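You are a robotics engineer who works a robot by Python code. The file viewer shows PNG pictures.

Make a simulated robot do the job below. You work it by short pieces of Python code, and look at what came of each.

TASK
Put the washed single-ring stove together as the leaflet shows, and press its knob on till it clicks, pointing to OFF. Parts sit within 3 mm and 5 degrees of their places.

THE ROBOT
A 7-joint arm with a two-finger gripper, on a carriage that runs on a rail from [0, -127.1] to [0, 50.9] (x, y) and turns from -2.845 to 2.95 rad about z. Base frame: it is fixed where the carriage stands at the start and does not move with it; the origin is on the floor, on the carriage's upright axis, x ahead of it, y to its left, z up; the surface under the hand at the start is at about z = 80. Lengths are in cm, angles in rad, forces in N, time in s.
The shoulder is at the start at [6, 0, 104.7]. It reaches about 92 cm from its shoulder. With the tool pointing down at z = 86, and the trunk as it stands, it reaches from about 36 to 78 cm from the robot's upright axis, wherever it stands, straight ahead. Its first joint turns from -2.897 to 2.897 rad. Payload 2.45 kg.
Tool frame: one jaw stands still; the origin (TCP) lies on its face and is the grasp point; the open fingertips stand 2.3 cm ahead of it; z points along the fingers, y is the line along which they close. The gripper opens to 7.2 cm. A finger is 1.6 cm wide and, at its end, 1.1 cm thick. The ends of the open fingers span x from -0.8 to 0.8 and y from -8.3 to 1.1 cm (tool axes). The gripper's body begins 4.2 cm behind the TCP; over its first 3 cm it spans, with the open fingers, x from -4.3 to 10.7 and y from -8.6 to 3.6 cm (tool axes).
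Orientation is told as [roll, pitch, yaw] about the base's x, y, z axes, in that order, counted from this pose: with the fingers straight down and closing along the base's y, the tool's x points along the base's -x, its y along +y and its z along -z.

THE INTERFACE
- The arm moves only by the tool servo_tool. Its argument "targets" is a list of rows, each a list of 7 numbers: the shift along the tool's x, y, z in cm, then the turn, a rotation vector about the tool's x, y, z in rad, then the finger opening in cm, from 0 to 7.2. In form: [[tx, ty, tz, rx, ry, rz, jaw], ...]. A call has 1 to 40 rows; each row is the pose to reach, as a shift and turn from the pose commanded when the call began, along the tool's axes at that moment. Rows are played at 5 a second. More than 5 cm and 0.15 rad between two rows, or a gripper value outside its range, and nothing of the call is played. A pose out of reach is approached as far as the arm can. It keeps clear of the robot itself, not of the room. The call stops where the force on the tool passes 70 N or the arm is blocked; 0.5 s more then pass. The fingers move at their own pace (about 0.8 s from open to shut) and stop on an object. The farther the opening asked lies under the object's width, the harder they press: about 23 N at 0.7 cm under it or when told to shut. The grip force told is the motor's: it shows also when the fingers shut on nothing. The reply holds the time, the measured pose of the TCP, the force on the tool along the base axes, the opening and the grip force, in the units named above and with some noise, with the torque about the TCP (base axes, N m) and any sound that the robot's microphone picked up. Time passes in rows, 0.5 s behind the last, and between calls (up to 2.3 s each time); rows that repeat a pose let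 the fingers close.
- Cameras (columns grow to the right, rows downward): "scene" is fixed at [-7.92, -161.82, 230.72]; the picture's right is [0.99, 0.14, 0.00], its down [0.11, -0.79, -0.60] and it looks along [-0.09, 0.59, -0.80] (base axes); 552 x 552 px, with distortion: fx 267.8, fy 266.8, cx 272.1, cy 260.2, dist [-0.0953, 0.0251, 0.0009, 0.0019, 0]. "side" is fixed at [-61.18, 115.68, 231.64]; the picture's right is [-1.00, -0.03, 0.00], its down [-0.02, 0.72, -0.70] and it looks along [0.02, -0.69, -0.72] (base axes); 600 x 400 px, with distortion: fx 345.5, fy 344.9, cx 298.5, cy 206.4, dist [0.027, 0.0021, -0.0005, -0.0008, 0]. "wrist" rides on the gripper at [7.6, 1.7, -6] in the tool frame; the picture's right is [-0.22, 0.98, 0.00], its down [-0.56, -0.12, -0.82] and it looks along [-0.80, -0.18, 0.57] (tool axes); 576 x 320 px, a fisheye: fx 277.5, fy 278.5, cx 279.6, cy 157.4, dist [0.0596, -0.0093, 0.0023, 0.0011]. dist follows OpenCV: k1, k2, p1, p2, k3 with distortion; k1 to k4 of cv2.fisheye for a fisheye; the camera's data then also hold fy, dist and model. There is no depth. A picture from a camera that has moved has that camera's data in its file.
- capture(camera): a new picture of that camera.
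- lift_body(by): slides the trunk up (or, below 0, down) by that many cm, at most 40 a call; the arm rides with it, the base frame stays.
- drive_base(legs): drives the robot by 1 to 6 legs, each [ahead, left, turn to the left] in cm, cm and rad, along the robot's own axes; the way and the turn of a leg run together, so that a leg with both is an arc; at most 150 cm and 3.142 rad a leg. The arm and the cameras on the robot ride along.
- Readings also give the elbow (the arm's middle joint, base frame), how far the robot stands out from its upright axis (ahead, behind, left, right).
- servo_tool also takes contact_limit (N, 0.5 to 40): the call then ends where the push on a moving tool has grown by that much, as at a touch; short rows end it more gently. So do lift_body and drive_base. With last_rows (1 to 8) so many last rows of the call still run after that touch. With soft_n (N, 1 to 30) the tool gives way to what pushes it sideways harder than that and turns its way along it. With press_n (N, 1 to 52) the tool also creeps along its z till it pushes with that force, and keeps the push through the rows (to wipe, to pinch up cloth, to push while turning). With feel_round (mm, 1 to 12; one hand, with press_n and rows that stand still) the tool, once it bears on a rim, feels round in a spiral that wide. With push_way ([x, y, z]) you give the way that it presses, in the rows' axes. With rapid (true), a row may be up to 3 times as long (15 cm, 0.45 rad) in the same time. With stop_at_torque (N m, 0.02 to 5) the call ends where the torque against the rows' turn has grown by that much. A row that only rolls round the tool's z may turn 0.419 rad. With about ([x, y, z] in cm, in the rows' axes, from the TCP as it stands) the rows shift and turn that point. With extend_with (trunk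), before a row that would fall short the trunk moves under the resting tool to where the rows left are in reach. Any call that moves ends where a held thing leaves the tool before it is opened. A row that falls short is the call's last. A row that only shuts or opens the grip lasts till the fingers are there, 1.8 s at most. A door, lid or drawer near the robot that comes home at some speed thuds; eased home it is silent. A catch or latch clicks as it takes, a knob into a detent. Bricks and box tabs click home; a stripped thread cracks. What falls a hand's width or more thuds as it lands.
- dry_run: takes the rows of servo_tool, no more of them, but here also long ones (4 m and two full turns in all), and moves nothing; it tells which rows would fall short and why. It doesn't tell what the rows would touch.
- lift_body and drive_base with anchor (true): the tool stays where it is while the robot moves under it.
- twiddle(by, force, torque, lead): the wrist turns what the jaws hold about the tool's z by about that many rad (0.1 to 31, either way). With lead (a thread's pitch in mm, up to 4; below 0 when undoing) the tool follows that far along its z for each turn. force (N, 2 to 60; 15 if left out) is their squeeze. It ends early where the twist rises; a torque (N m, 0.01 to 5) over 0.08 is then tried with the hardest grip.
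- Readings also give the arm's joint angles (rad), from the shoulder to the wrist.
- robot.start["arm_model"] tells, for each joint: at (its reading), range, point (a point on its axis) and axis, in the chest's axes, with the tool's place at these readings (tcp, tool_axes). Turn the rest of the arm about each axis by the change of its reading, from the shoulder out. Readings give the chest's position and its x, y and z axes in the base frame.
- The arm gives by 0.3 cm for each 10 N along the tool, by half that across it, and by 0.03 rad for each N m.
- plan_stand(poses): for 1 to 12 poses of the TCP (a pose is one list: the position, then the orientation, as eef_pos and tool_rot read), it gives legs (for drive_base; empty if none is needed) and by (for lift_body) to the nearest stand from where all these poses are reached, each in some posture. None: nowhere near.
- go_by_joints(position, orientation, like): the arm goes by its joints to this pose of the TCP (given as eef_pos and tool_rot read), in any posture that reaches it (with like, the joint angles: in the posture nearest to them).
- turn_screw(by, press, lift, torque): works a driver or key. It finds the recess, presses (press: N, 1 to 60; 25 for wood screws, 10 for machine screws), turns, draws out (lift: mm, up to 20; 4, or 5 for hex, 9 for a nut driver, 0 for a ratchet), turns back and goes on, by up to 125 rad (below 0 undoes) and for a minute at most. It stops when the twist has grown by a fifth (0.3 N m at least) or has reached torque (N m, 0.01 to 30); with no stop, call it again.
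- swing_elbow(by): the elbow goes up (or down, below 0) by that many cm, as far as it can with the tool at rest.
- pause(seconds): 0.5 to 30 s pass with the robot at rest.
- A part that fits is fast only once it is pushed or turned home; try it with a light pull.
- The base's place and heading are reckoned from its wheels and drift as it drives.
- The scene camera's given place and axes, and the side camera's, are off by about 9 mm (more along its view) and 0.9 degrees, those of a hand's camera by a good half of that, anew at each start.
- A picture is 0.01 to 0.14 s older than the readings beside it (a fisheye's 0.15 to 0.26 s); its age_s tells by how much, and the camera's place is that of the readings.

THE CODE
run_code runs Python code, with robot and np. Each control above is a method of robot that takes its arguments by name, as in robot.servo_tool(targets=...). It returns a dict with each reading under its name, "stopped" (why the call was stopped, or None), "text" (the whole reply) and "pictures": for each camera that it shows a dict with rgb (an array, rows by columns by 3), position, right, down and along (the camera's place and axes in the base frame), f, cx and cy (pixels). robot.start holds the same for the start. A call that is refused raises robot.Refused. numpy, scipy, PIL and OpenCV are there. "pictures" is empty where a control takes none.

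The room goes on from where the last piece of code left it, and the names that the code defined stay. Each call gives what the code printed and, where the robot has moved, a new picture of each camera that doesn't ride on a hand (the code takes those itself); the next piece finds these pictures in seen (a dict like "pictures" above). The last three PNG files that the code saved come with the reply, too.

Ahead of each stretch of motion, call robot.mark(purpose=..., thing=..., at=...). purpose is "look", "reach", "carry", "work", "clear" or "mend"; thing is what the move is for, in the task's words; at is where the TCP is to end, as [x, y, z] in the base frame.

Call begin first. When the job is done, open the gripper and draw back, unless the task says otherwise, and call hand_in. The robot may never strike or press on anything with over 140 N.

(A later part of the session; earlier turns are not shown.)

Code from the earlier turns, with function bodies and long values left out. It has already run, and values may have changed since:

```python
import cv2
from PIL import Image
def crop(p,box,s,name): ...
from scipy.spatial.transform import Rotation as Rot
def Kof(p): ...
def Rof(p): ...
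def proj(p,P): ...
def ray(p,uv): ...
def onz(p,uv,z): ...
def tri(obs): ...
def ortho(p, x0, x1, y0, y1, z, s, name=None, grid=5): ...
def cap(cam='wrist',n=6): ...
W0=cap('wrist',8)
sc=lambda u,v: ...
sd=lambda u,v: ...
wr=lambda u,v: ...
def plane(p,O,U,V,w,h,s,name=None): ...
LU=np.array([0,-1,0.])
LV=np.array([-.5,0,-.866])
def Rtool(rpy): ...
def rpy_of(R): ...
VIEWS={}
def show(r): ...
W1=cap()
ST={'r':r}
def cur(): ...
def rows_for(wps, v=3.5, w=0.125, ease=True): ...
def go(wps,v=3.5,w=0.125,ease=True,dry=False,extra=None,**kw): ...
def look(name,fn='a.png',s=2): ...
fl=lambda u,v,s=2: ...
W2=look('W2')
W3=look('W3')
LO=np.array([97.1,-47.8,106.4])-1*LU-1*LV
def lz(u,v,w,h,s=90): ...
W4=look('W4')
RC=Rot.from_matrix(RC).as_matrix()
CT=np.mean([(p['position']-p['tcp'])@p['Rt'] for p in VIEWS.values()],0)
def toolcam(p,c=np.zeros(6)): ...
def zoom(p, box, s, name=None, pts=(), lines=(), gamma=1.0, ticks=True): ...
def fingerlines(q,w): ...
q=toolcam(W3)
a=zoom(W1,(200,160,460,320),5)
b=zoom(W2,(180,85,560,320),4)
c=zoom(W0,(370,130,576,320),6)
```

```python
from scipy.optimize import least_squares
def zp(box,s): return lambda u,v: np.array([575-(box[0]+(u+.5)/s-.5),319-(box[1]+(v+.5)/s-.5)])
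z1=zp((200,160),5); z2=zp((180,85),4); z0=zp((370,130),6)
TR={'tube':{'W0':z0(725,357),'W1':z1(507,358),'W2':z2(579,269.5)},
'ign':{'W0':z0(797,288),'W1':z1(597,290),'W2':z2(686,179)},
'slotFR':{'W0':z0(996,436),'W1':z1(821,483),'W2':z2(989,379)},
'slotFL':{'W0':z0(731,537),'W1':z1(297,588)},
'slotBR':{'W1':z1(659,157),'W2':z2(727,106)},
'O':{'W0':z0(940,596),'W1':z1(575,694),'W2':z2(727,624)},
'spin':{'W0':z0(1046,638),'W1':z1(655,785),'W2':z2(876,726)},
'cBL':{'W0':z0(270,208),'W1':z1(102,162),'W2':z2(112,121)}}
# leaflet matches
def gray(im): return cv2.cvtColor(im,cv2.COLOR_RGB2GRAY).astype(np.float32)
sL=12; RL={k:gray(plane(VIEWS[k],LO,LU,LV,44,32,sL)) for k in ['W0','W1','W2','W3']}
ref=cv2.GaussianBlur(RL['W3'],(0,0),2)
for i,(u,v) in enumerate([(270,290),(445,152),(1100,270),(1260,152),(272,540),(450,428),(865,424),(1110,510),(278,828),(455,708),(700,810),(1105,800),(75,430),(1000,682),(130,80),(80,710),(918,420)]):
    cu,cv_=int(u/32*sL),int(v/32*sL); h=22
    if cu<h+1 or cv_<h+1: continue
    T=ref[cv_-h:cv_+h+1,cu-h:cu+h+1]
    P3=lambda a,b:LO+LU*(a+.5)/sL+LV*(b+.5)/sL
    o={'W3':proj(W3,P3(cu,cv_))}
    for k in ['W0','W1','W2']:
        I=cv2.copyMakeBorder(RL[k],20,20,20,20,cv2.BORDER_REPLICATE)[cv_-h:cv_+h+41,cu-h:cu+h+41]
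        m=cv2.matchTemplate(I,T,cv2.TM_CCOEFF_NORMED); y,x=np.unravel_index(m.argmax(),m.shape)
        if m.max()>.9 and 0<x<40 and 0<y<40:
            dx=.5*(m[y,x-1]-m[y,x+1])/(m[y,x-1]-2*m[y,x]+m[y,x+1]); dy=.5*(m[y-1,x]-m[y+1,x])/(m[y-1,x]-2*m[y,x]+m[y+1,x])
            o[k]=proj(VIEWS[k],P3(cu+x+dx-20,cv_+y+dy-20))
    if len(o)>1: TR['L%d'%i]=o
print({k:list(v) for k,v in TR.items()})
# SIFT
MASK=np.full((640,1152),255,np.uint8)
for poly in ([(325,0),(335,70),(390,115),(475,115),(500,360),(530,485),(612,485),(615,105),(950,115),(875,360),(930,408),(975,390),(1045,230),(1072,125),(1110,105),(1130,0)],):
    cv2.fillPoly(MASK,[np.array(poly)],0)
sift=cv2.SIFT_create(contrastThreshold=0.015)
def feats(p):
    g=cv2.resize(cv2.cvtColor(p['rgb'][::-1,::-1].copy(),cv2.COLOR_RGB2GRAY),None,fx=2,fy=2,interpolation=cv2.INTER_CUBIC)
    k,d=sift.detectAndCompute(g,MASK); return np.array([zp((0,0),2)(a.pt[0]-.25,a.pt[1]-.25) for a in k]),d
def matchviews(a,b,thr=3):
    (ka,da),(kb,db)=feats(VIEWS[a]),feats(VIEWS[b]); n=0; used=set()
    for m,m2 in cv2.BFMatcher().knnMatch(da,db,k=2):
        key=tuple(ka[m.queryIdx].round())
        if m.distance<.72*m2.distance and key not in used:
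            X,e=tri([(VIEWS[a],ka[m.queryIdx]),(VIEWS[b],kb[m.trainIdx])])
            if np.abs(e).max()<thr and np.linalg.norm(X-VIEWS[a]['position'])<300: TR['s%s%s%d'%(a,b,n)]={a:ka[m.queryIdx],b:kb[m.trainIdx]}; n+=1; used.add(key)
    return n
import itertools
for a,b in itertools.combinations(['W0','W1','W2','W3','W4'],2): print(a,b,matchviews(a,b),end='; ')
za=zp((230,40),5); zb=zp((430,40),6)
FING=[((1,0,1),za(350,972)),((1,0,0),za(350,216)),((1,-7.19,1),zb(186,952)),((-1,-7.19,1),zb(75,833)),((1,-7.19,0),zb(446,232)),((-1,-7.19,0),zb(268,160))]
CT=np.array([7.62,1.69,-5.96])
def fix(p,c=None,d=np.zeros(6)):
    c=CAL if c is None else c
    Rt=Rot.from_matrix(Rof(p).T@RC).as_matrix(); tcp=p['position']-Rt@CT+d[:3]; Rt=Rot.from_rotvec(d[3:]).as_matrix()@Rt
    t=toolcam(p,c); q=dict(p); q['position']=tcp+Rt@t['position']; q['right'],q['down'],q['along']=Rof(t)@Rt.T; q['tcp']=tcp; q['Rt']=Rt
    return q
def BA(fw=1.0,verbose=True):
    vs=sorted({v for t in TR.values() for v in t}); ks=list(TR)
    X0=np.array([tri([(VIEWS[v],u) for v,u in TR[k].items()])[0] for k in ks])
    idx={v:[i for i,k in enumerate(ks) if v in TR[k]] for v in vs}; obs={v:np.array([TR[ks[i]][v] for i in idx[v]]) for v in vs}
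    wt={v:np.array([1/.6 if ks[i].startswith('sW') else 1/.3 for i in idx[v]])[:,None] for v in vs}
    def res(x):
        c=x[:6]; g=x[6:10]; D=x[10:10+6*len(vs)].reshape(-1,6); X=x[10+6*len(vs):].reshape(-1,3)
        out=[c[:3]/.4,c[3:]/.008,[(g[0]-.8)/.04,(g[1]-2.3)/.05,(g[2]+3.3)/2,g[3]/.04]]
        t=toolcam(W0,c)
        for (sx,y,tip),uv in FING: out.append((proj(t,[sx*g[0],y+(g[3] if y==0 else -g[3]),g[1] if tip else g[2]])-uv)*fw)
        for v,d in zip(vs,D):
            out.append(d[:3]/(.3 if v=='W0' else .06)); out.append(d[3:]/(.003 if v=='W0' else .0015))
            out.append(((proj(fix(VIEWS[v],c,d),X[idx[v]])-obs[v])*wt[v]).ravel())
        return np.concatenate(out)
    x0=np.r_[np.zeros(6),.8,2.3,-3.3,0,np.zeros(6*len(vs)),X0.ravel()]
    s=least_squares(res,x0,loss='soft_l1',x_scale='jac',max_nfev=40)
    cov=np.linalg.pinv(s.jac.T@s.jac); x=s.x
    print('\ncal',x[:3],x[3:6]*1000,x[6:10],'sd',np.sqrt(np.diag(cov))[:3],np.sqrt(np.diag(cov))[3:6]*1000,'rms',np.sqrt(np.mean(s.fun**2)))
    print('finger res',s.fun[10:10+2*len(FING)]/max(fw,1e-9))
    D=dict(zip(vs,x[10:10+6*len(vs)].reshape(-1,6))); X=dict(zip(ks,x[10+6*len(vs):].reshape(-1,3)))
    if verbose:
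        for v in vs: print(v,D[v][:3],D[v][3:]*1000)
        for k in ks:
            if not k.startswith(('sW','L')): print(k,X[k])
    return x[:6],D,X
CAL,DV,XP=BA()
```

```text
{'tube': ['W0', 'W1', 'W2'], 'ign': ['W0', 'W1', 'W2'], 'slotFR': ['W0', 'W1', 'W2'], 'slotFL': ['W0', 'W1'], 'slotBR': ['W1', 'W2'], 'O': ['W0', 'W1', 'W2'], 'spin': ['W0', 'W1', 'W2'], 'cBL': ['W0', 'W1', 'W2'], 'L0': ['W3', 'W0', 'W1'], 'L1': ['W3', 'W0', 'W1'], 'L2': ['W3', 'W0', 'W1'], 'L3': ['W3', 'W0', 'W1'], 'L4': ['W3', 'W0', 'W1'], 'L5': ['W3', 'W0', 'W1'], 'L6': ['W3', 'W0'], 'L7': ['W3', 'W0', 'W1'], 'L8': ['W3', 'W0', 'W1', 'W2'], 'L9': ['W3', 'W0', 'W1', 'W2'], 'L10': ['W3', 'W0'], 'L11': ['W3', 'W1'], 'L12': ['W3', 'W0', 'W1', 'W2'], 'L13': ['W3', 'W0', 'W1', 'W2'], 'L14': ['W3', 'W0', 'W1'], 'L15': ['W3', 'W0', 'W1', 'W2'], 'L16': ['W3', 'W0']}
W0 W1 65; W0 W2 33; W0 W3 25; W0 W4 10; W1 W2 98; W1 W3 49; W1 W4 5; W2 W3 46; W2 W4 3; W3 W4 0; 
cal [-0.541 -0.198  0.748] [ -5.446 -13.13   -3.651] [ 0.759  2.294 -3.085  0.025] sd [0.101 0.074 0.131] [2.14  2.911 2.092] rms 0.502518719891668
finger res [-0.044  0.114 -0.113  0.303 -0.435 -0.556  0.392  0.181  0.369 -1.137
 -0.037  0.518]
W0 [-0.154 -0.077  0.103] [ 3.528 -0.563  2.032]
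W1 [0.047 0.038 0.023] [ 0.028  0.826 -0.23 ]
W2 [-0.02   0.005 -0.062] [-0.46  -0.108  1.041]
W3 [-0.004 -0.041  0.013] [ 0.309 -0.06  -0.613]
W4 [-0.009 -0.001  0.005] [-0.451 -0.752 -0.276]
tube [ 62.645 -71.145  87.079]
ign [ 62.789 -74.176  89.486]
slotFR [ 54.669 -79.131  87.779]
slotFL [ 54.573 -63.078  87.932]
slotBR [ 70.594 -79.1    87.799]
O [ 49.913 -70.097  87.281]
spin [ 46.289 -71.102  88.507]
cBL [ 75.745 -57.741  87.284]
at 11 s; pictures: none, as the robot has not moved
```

```python
from scipy.ndimage import map_coordinates, gaussian_filter1d
def V(k): return fix(VIEWS[k],CAL,DV.get(k,np.zeros(6)))
def circ(c,r,a=None,R=None):
    a=np.linspace(0,2*np.pi,73) if a is None else a
    P=np.c_[r*np.cos(a),r*np.sin(a),0*a]
    return np.array(c)+(P if R is None else P@R.T)
def free(uv):
    u=((575-uv[:,0])*2).astype(int); v=((319-uv[:,1])*2).astype(int)
    ok=(u>6)&(u<1145)&(v>6)&(v<633); ok[ok]=MASK[v[ok],u[ok]]>0; return ok
def edges(p,P,P2,rng=3,minc=3,usemask=True):
    uv=proj(p,P); t=proj(p,P2)-uv; t/=np.linalg.norm(t,axis=1)[:,None]; n=np.c_[t[:,1],-t[:,0]]
    s=np.arange(-rng-1,rng+1.01,.125); Q=uv[:,None]+s[None,:,None]*n[:,None]
    I=np.stack([map_coordinates(p['rgb'][...,c].astype(float),[Q[...,1],Q[...,0]],order=3,mode='nearest') for c in range(3)],-1)
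    G=np.linalg.norm(gaussian_filter1d(I,4,axis=1,order=1),axis=2)*8; G[:,:8]=0; G[:,-8:]=0
    j=G.argmax(1); ok=(G.max(1)>minc)&(j>8)&(j<len(s)-9)
    if usemask: ok&=free(uv)
    return uv+s[j][:,None]*n,n,ok
def fitcircles(items,model,x0,rngs=(4,2.5,1.5),usemask=True,prior=None):
    # items: (view, circle index, angle range deg); model(x)-> list of (c,r[,R])
    x=np.array(x0,float)
    def pts(x,i,a):
        m=model(x)[i]; return circ(m[0],m[1],a,m[2] if len(m)>2 else None)
    for rng in rngs:
        E=[]
        for p,i,(a0,a1) in items:
            a=np.radians(np.arange(a0,a1,4.)); e,n,ok=edges(p,pts(x,i,a),pts(x,i,a+.01),rng,usemask=usemask); E.append((p,i,a[ok],e[ok],n[ok]))
        f=lambda x:np.concatenate([((proj(p,pts(x,i,a))-e)*n).sum(1) for p,i,a,e,n in E]+([np.atleast_1d(prior(x))] if prior else []))
        s=least_squares(f,x,loss='cauchy',f_scale=.4); x=s.x
    print('fit',x,'n',len(s.fun),'med',np.median(np.abs(s.fun)).round(2)); return x
def overlay(p,cs,s=None,pad=12,gamma=1,size=700,lines=()):
    L=[proj(p,circ(m[0],m[1],None,m[2] if len(m)>2 else None)) for m in cs]+[proj(p,l) for l in lines]; A=np.vstack(L); A=np.c_[575-A[:,0],319-A[:,1]]
    box=(int(A[:,0].min()-pad),int(A[:,1].min()-pad),int(A[:,0].max()+pad),int(A[:,1].max()+pad))
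    s=s or max(1,int(size/max(box[2]-box[0],box[3]-box[1]))); return zoom(p,box,s,lines=L,gamma=gamma)
def side(ims,name):
    h=max(i.shape[0] for i in ims); Image.fromarray(np.hstack([np.pad(i,((0,h-i.shape[0]),(0,4),(0,0))) for i in ims])).save(name)
print(tri([(V('W0'),wr(711,133)),(V('W1'),fl(64,532)),(V('W4'),fl(645,342))]))
c0=tri([(V('W0'),wr(711,133)),(V('W1'),fl(64,532)),(V('W4'),fl(645,342))])[0]
m1=lambda x:[(x[:3],x[3])]
xb=fitcircles([(V(k),0,(0,360)) for k in ['W0','W1','W4']],m1,[*c0,9.1],rngs=(6,4,2.5,1.5))
xi=fitcircles([(V('W0'),0,(0,360)),(V('W4'),0,(0,360)),(V('W1'),0,(0,360))],m1,[*xb[:3],4.25],rngs=(4,2.5,1.5))
side([overlay(V(k),m1(xb)+m1(xi)+[(xi[:3]-[0,0,1.4],xi[3]+.1)],size=800) for k in ['W0','W4']],'a.png')
zoom(W4,(230,120,415,240),7,'b.png');
```

```text
(array([ 65.985, -12.427,  80.953]), [array([0.3, 1.6]), array([ 0.2, -0.6]), array([-0.7, -1.6])])
fit [ 66.179 -12.372  81.645   9.082] n 225 med 0.24
fit [ 66.089 -12.436  81.868   4.127] n 236 med 0.26
at 11 s; pictures: a.png, b.png
```

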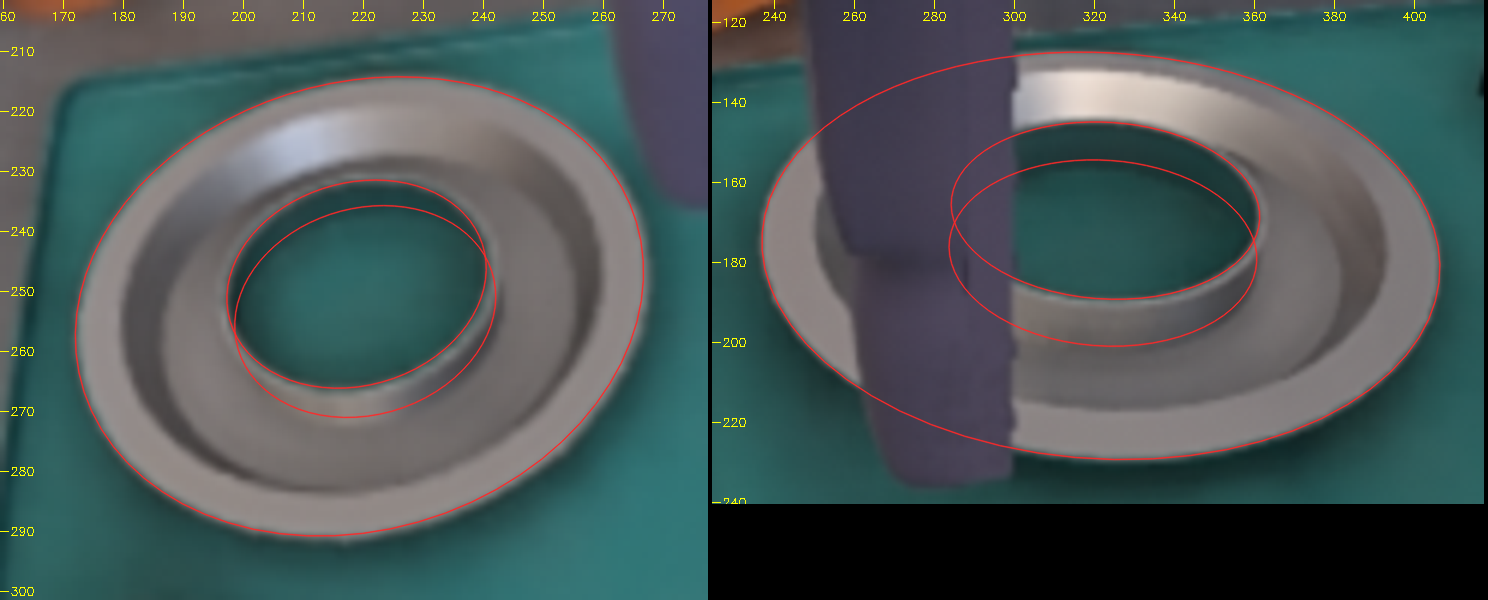

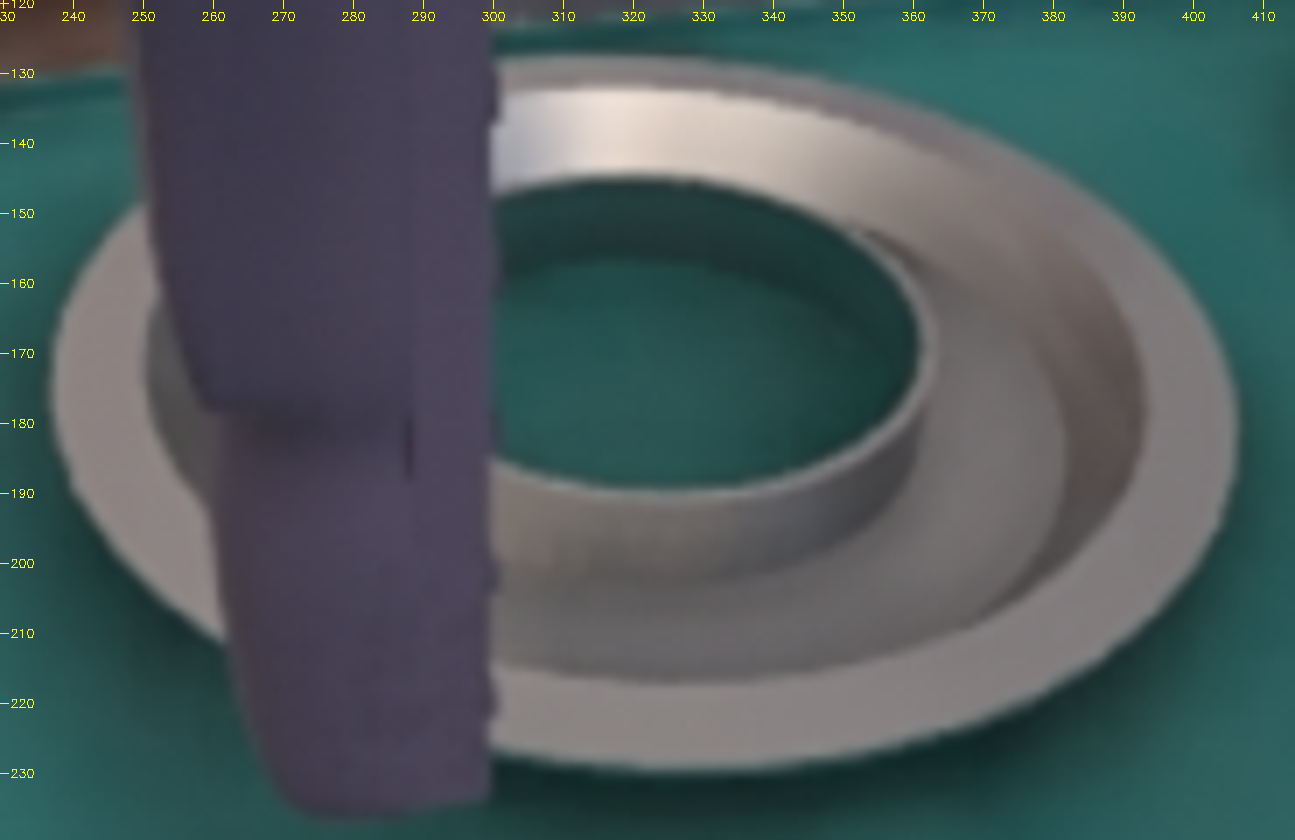

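```python
SAMP=[]
def sync():
    p=fix(robot.capture(camera='wrist')['pictures']['wrist']); ST['tcp']=p['tcp']; ST['Rt']=p['Rt']
    SAMP.append(np.r_[(np.array(ST['r']['eef_pos'])-p['tcp'])@p['Rt'],Rot.from_matrix(p['Rt'].T@Rtool(ST['r']['tool_rot'])).as_rotvec()])
    return p
def cur(): return ST['tcp'].copy(),ST['Rt'].copy()
def after(r):
    ST['r']=r; show(r); sync(); print('  pose',ST['tcp'],rpy_of(ST['Rt'])); return r
def go(wps,v=3.5,w=0.125,ease=True,dry=False,extra=None,**kw):
    rows=rows_for(wps,v,w,ease)
    if extra is not None: rows=np.vstack([rows]+[np.r_[rows[-1,:6],j] for j in extra])
    if dry: print(len(rows),robot.dry_run(targets=rows.tolist())['text']); return
    r=robot.servo_tool(targets=rows.tolist(),**kw); ST['jaw']=rows[-1,6]; return after(r)
sync()
robot.mark(purpose='reach',thing='drip bowl',at=[66.15,-7.9,82.8])
go([([63,-7.5,89.5],[0,0,0],2.6),([66.15,-7.8,85.6],[0,0,0],2.2)],v=3)
W5=look('W5')
side([overlay(V('W5'),m1(xb)+m1(xi),size=1200)],'b.png')
```

```text
{'stopped': None, 'time_s': 13.8, 'eef_pos': [66.35, -7.78, 85.7], 'tool_rot': [-0.003, 0.003, -0.005], 'ft_force': [0.3, 0.0, 0.0], 'moment': [-0.01, 0.02, 0.0], 'width': 2.12, 'grasp_force': 0.1, 'joint angles': [-0.56, 1.232, -0.063, 0.791, -0.307, 1.326, 0.14]}
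  > joints allow a turn about the tool's z of: [3.316, -3.316]
  pose [66.362 -7.785 85.737] [-0.002  0.003 -0.004]
at 14 s; pictures: scene, side, a.png, b.png
```

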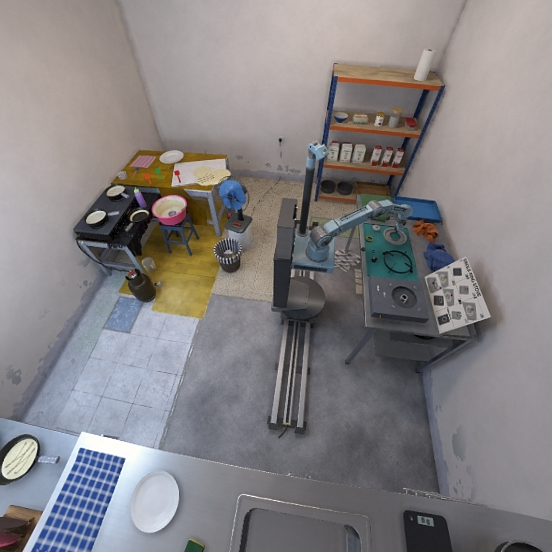

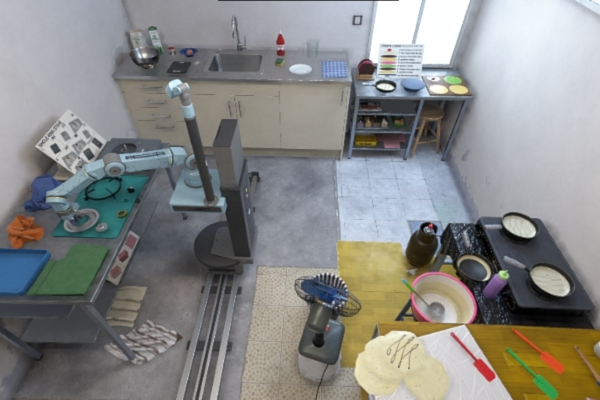

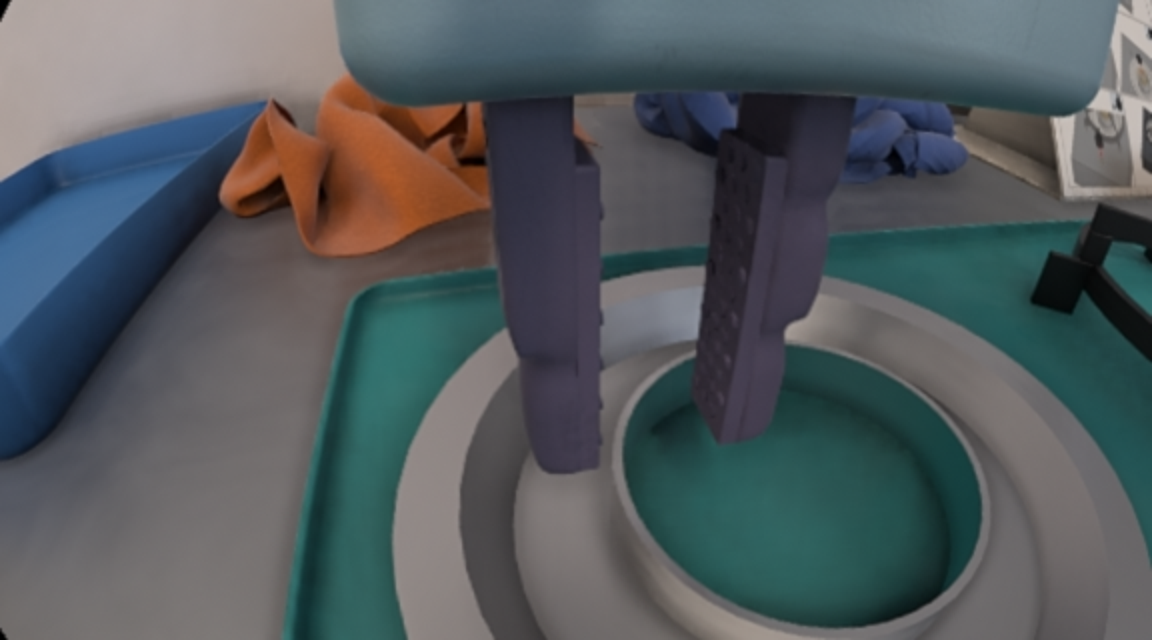

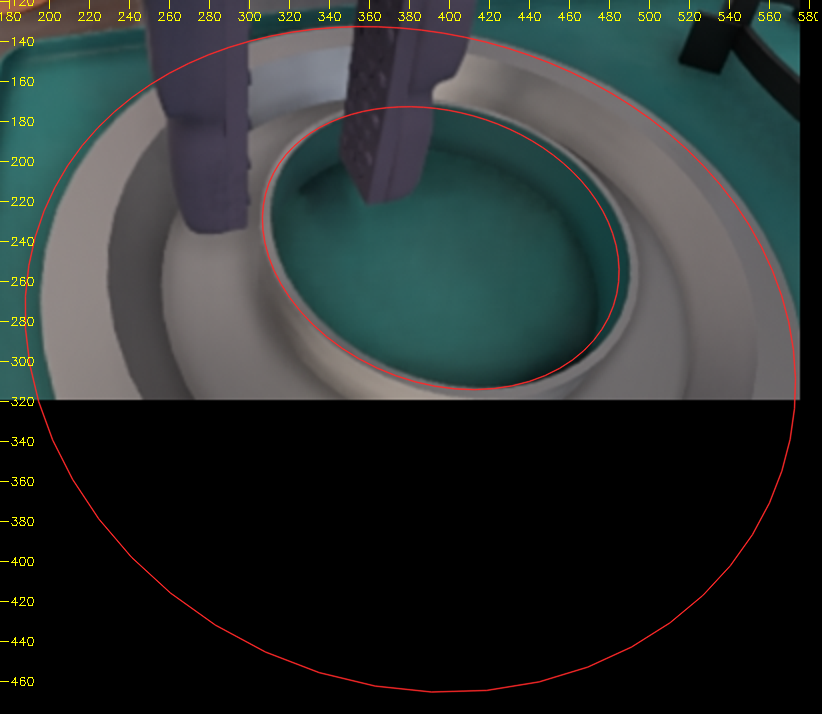

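```python
def fitpts(items,model,x0,prior=None):
    # items: (view, circle index, pixel list)
    a=np.linspace(0,2*np.pi,721)
    def f(x):
        o=[]
        for p,i,U in items:
            m=model(x)[i]; C=proj(p,circ(m[0],m[1],a,m[2] if len(m)>2 else None))
            for u in U:
                j=min(np.linalg.norm(C-u,axis=1).argmin(),719); t=C[j+1]-C[j]; t/=np.linalg.norm(t); o.append((u-C[j])@[t[1],-t[0]])
        return np.r_[o,prior(x) if prior else []]
    s=least_squares(f,x0,diff_step=None); print('pts',s.x,'rms',np.sqrt(np.mean(s.fun**2)).round(2)); return s.x
p5=V('W5')
x5=fitpts([(p5,0,[fl(*a) for a in [(623,450),(650,385),(850,358),(950,425),(981,505),(930,602),(830,625),(700,575),(640,505)]])],lambda x:[(x,4.1)],xi[:3])
mb=lambda x:[(x[:3],x[3]),([x[0],x[1],x[2]+x[4]],x[5])]
x5b=fitcircles([(p5,0,(50,350)),(p5,1,(40,110)),(p5,1,(290,350))],mb,[*x5,4.1,-.2,9.08],prior=lambda x:(x[5]-9.08)*300,rngs=(3,1.5,1))
x4b=fitcircles([(V('W4'),0,(0,360)),(V('W4'),1,(0,360))],mb,[*xi,-.2,9.08],prior=lambda x:(x[5]-9.08)*300,rngs=(2,1.5,1))
x0b=fitcircles([(V('W0'),0,(0,360)),(V('W0'),1,(0,360))],mb,[*xi,-.2,9.08],prior=lambda x:(x[5]-9.08)*300,rngs=(2,1.5,1))
x1b=fitcircles([(V('W1'),0,(0,360)),(V('W1'),1,(0,360))],mb,[*xi,-.2,9.08],prior=lambda x:(x[5]-9.08)*300,rngs=(2,1.5,1))
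side([overlay(p5,mb(x5b)+[(x5b[:3],4.3),(x5b[:3]-[0,0,1.6],6.5),(x5b[:3]-[0,0,1.8],4.1)],size=1300)],'a.png')
zoom(W5,(230,40,440,250),5,'b.png',lines=fingerlines(toolcam(W5,CAL),2.15),gamma=.7);print(SAMP)
```

```text
pts [ 65.995 -12.618  82.078] rms 0.85
fit [ 66.106 -12.71   81.859   4.208  -0.152   9.08 ] n 89 med 0.12
fit [ 66.164 -12.348  81.842   4.198  -0.185   9.08 ] n 124 med 0.13
fit [ 66.    -12.506  81.899   4.129  -0.121   9.08 ] n 176 med 0.12
fit [ 66.069 -12.522  82.054   4.088  -0.183   9.08 ] n 163 med 0.13
[array([ 0.005,  0.057, -0.06 ,  0.001, -0.001,  0.   ]), array([ 0.012,  0.005,  0.037,  0.001, -0.   ,  0.001])]
at 14 s; pictures: a.png, b.png
```

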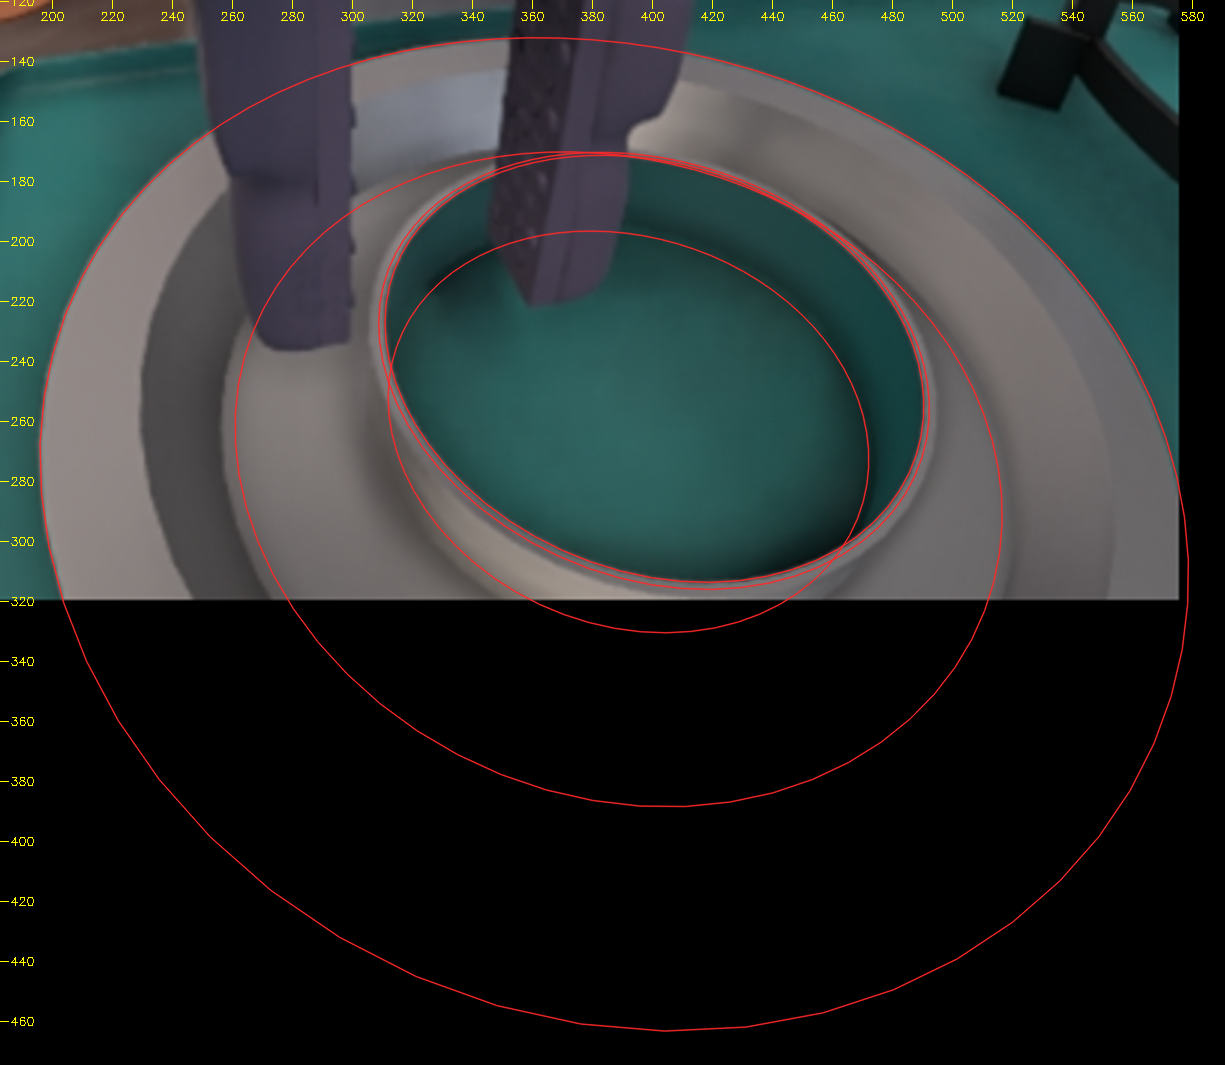

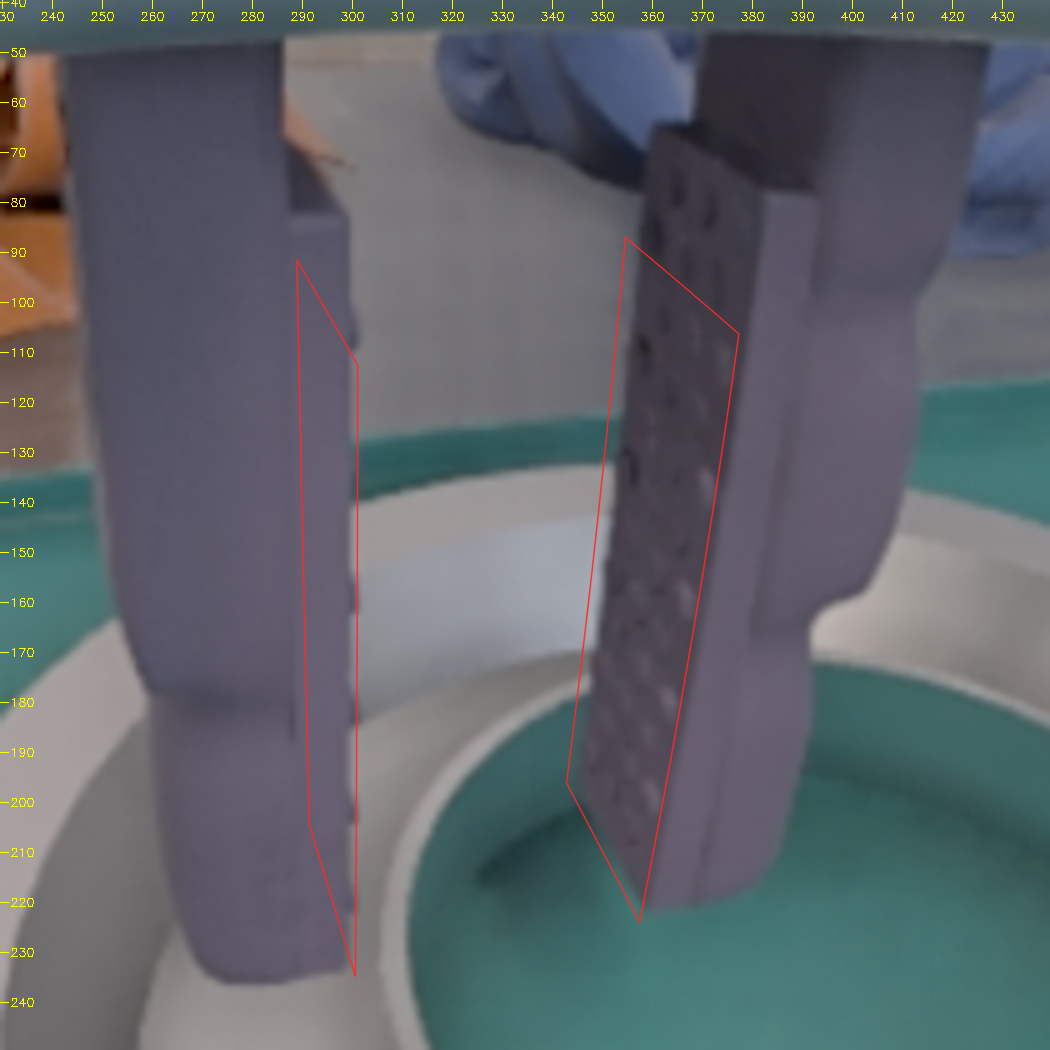

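```python
r=go([([66.1,-8.2,82.95],[0,0,0],2.2)],v=1.2,contact_limit=6)
def jaw(j,n=1):
    r=robot.servo_tool(targets=[[0,0,0,0,0,0,j]]*n); ST['jaw']=j; return after(r)
W6=look('W6',None)
x6=fitcircles([(V('W6'),0,(140,340)),(V('W6'),1,(60,120))],mb,x5b,prior=lambda x:(x[3:]-x5b[3:])*300,rngs=(6,3,1.5,1))
if not r['stopped']:
    jaw(0)
W7=look('W7')
side([overlay(V('W6'),mb(x6)[:1],size=700),overlay(V('W7'),mb(x6)[:1],size=700)],'b.png')
```

```text
{'stopped': None, 'time_s': 15.4, 'eef_pos': [66.13, -8.14, 83.1], 'tool_rot': [0.0, -0.007, -0.005], 'ft_force': [1.4, 0.0, 0.9], 'moment': [-0.02, -0.03, 0.0], 'width': 2.12, 'grasp_force': 0.2, 'joint angles': [-0.559, 1.251, -0.056, 0.836, -0.284, 1.236, 0.173]}
  > joints allow a turn about the tool's z of: [3.316, -3.491]
  pose [65.967 -8.104 83.005] [-0.    -0.006 -0.004]
fit [ 65.966 -12.767  81.837   4.208  -0.152   9.08 ] n 54 med 0.13
{'stopped': None, 'time_s': 16.2, 'eef_pos': [66.12, -8.16, 83.11], 'tool_rot': [0.0, -0.007, -0.006], 'ft_force': [-0.1, -1.0, 2.5], 'moment': [0.0, 0.0, -0.04], 'width': 0.38, 'grasp_force': 20.5, 'joint angles': [-0.559, 1.251, -0.056, 0.836, -0.283, 1.236, 0.173]}
  > mean force: [-0.01, -0.03, 2.11]
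  > joints allow a turn about the tool's z of: [3.316, -3.491]
  pose [65.956 -8.133 83.015] [ 0.    -0.006 -0.006]
at 16 s; pictures: scene, side, a.png, b.png
```

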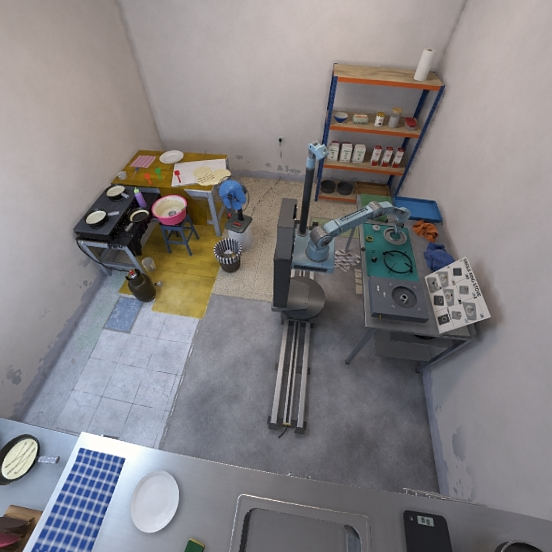

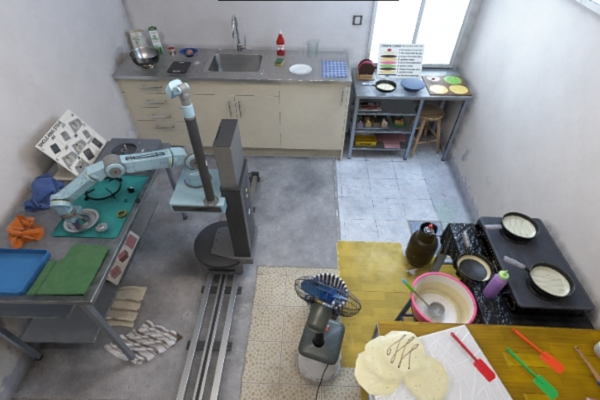

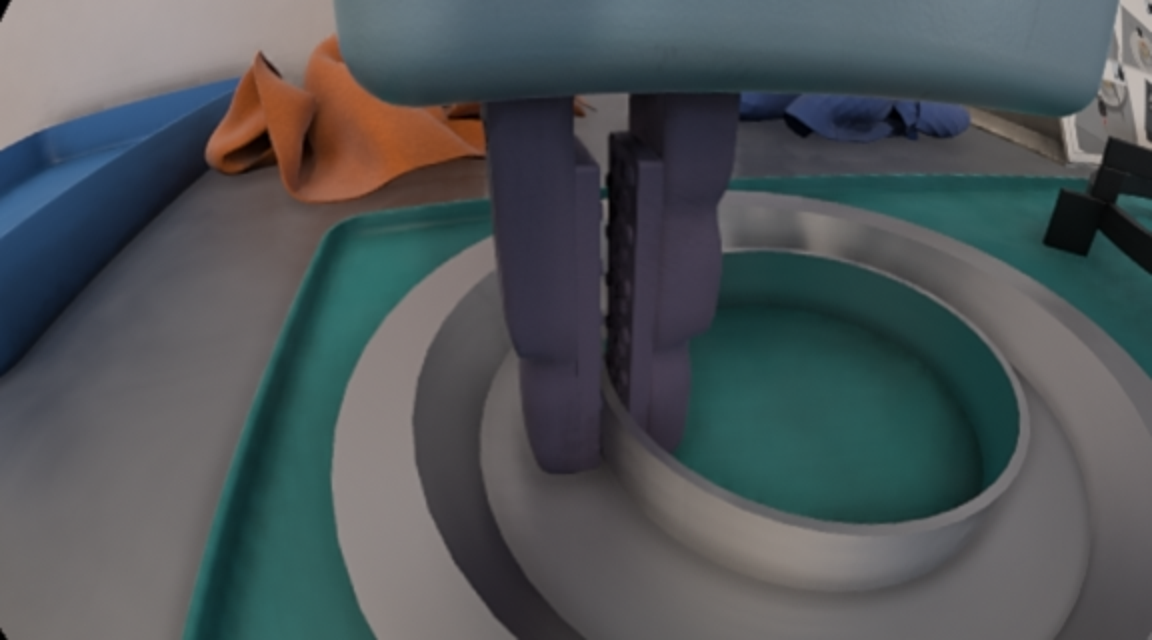

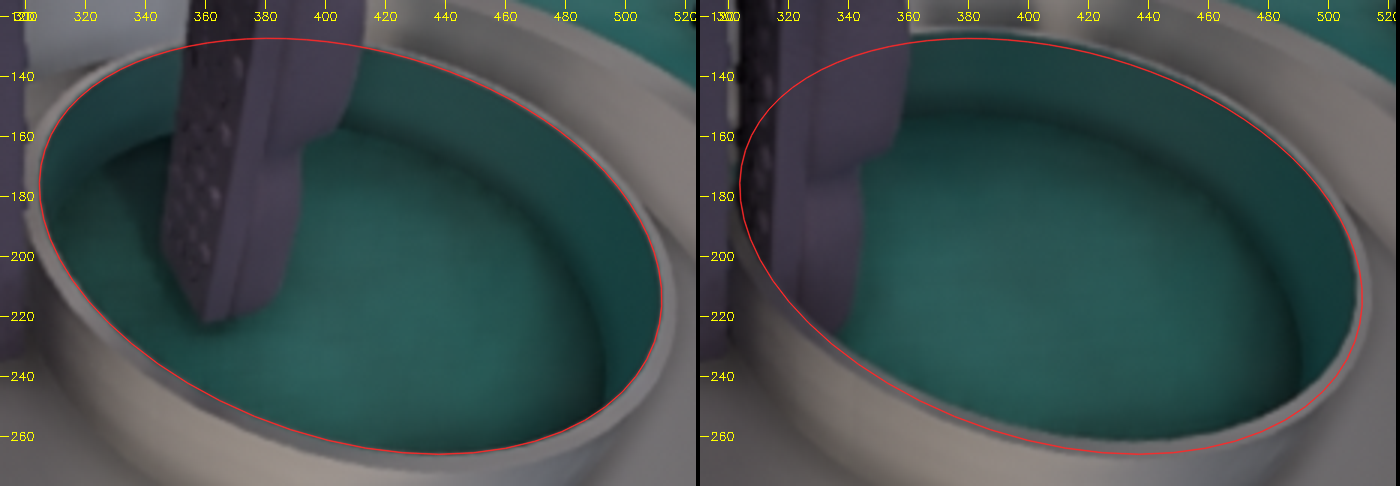

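```python
robot.mark(purpose='carry',thing='drip bowl',at=[62.6,-66.6,89])
r=go([([65.9,-9,88],[0,0,0],0),([65,-22,95.5],[0,0,0],0),([63,-56,97],[0,0,0],0),([62.6,-66.6,94.3],[0,0,0],0)],v=3.8)
W8=look('W8')
```

```text
{'stopped': None, 'time_s': 20.8, 'eef_pos': [63.14, -66.77, 94.05], 'tool_rot': [0.0, 0.002, 0.006], 'ft_force': [0.4, -0.3, -1.3], 'moment': [0.01, 0.02, 0.03], 'width': 0.38, 'grasp_force': 20.8, 'joint angles': [0.365, 0.86, -0.03, 1.344, -0.269, 1.101, -0.707]}
  > joints allow a turn about the tool's z of: [5.236, -2.618]
  pose [ 63.094 -66.912  94.099] [0.002 0.002 0.005]
at 21 s; pictures: scene, side, a.png
```

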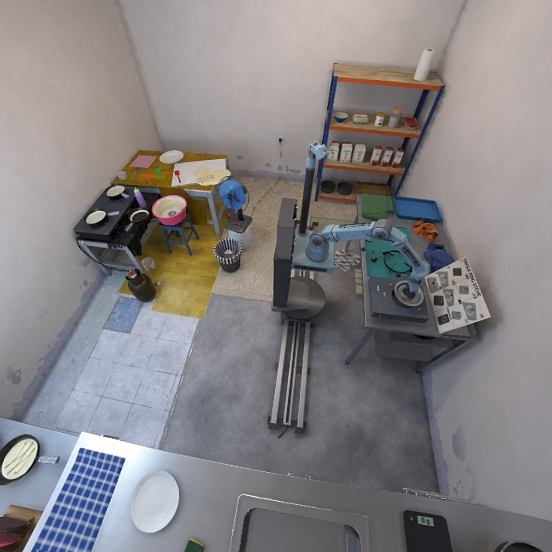

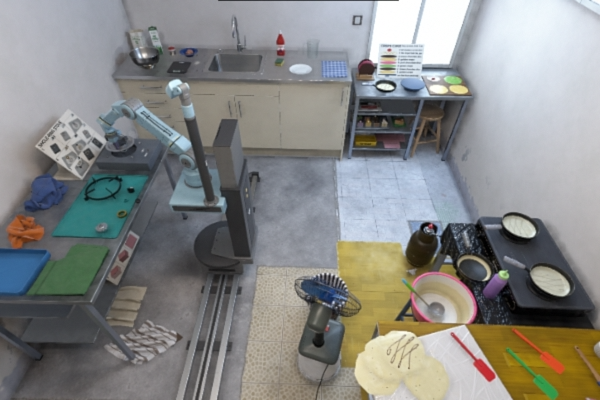

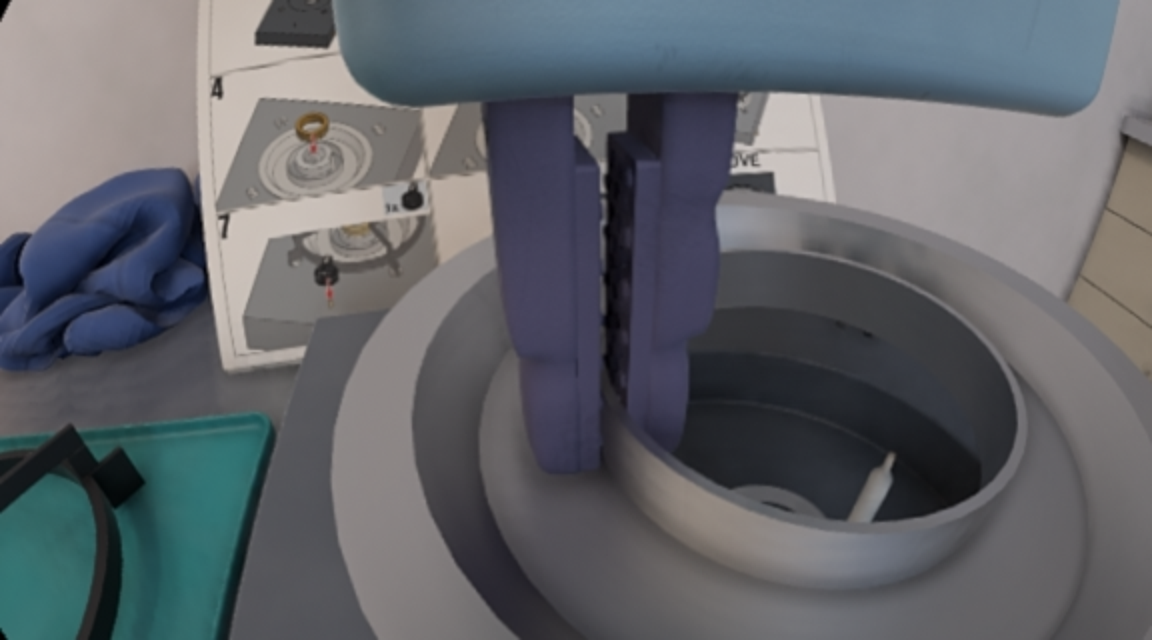

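```python
p8=V('W8')
mt=lambda x:[(x[:3],4.208,Rot.from_rotvec([x[3],x[4],0]).as_matrix()),(x[:3]+Rot.from_rotvec([x[3],x[4],0]).apply([0,0,-.152]),9.08,Rot.from_rotvec([x[3],x[4],0]).as_matrix())]
g=p8['tcp']+[0,-4.52,-1.1]
x8=fitcircles([(p8,0,(150,340)),(p8,1,(50,120)),(p8,1,(290,345))],mt,[*g,0,0],rngs=(5,3,1.5,1))
print('in hand',x8[:3]-p8['tcp'])
# stove model from W1,W2
ms=lambda x:[(x[:3],x[3]),([x[0],x[1],x[4]],x[5]),([x[0],x[1],x[4]],x[6])]
xs=fitcircles([(V('W1'),0,(40,360)),(V('W2'),0,(130,360)),(V('W0'),0,(130,320)),(V('W2'),1,(0,360)),(V('W2'),2,(0,360)),(V('W1'),1,(180,360)),(V('W1'),2,(180,360))],ms,[62.6,-71.1,87.3,7.6,87.1,1.8,1.25],rngs=(2,1.5,1))
print(onz(p8,fl(892,455),XP['ign'][2]),XP['ign'],onz(p8,fl(316,319),87.3),XP['cBL'])
zoom(p8,(0,60,576,320),2,'a.png',lines=[proj(p8,circ(*m)) for m in ms(xs)],pts=[proj(p8,XP[k]) for k in ['ign','cBL','L8','L9','L4']])
side([overlay(V('W2'),ms(xs),size=900)],'b.png')
```

```text
fit [ 63.125 -71.535  92.951   0.018  -0.008] n 53 med 0.31
in hand [ 0.031 -4.623 -1.148]
fit [ 62.651 -71.14   87.127   7.992  87.114   1.911   1.3  ] n 396 med 0.12
[ 62.757 -74.467  89.486] [ 62.789 -74.176  89.486] [ 76.133 -57.756  87.3  ] [ 75.745 -57.741  87.284]
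at 21 s; pictures: a.png, b.png
```

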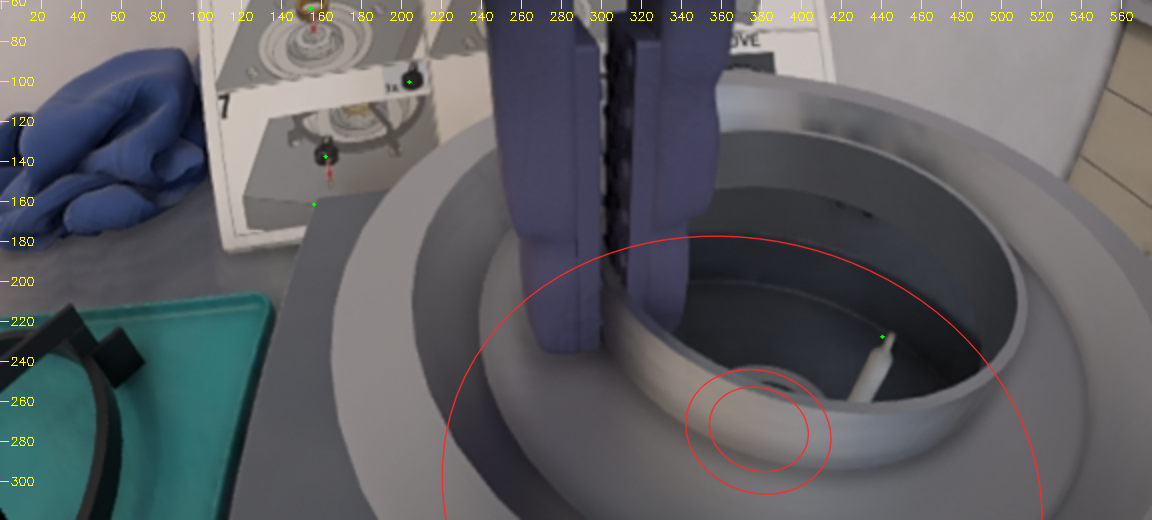

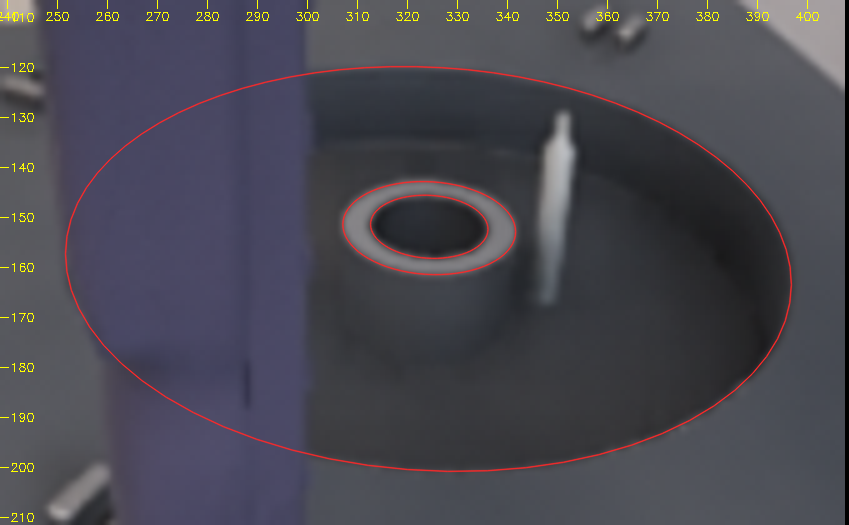

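```python
def rel(d,dr=(0,0,0),j=None,**kw):
    p,R=cur(); return go([(p+np.array(d),Rot.from_rotvec(dr).as_matrix()@R,j)],**kw)
p,R=cur()
r=go([(p+[-.45,.1,-1.5],R,0),(p+[-.45,.1,-4.2],R,0)],v=1.2,contact_limit=5)
W9=look('W9'); p9=V('W9')
g=p9['tcp']+x8[:3]-p8['tcp']
mtube=lambda x:[(x[:3],1.9),(x[:3],1.3)]
x9=fitcircles([(p9,0,(0,360)),(p9,1,(0,360))],mtube,[62.65,-71.4,87.12],rngs=(6,4,2,1))
x9b=fitcircles([(p9,0,(150,340)),(p9,1,(50,120)),(p9,1,(290,345))],mt,[*g,x8[3],x8[4]],rngs=(2,1.5,1))
side([overlay(p9,mtube(x9)+mt(x9b)[:1],size=1000)],'b.png')
```

```text
{'stopped': None, 'time_s': 22.9, 'eef_pos': [62.75, -66.57, 89.78], 'tool_rot': [0.0, 0.003, 0.006], 'ft_force': [-0.2, 0.0, -0.7], 'moment': [0.02, 0.01, 0.01], 'width': 0.38, 'grasp_force': 20.8, 'joint angles': [0.367, 0.911, -0.024, 1.384, -0.237, 0.993, -0.672]}
  > joints allow a turn about the tool's z of: [5.236, -2.793]
  pose [ 62.643 -66.711  89.823] [0.001 0.002 0.003]
fit [ 62.482 -71.211  87.111] n 180 med 0.25
fit [ 62.659 -71.332  88.689   0.017  -0.008] n 52 med 0.32
at 23 s; pictures: scene, side, a.png, b.png
```

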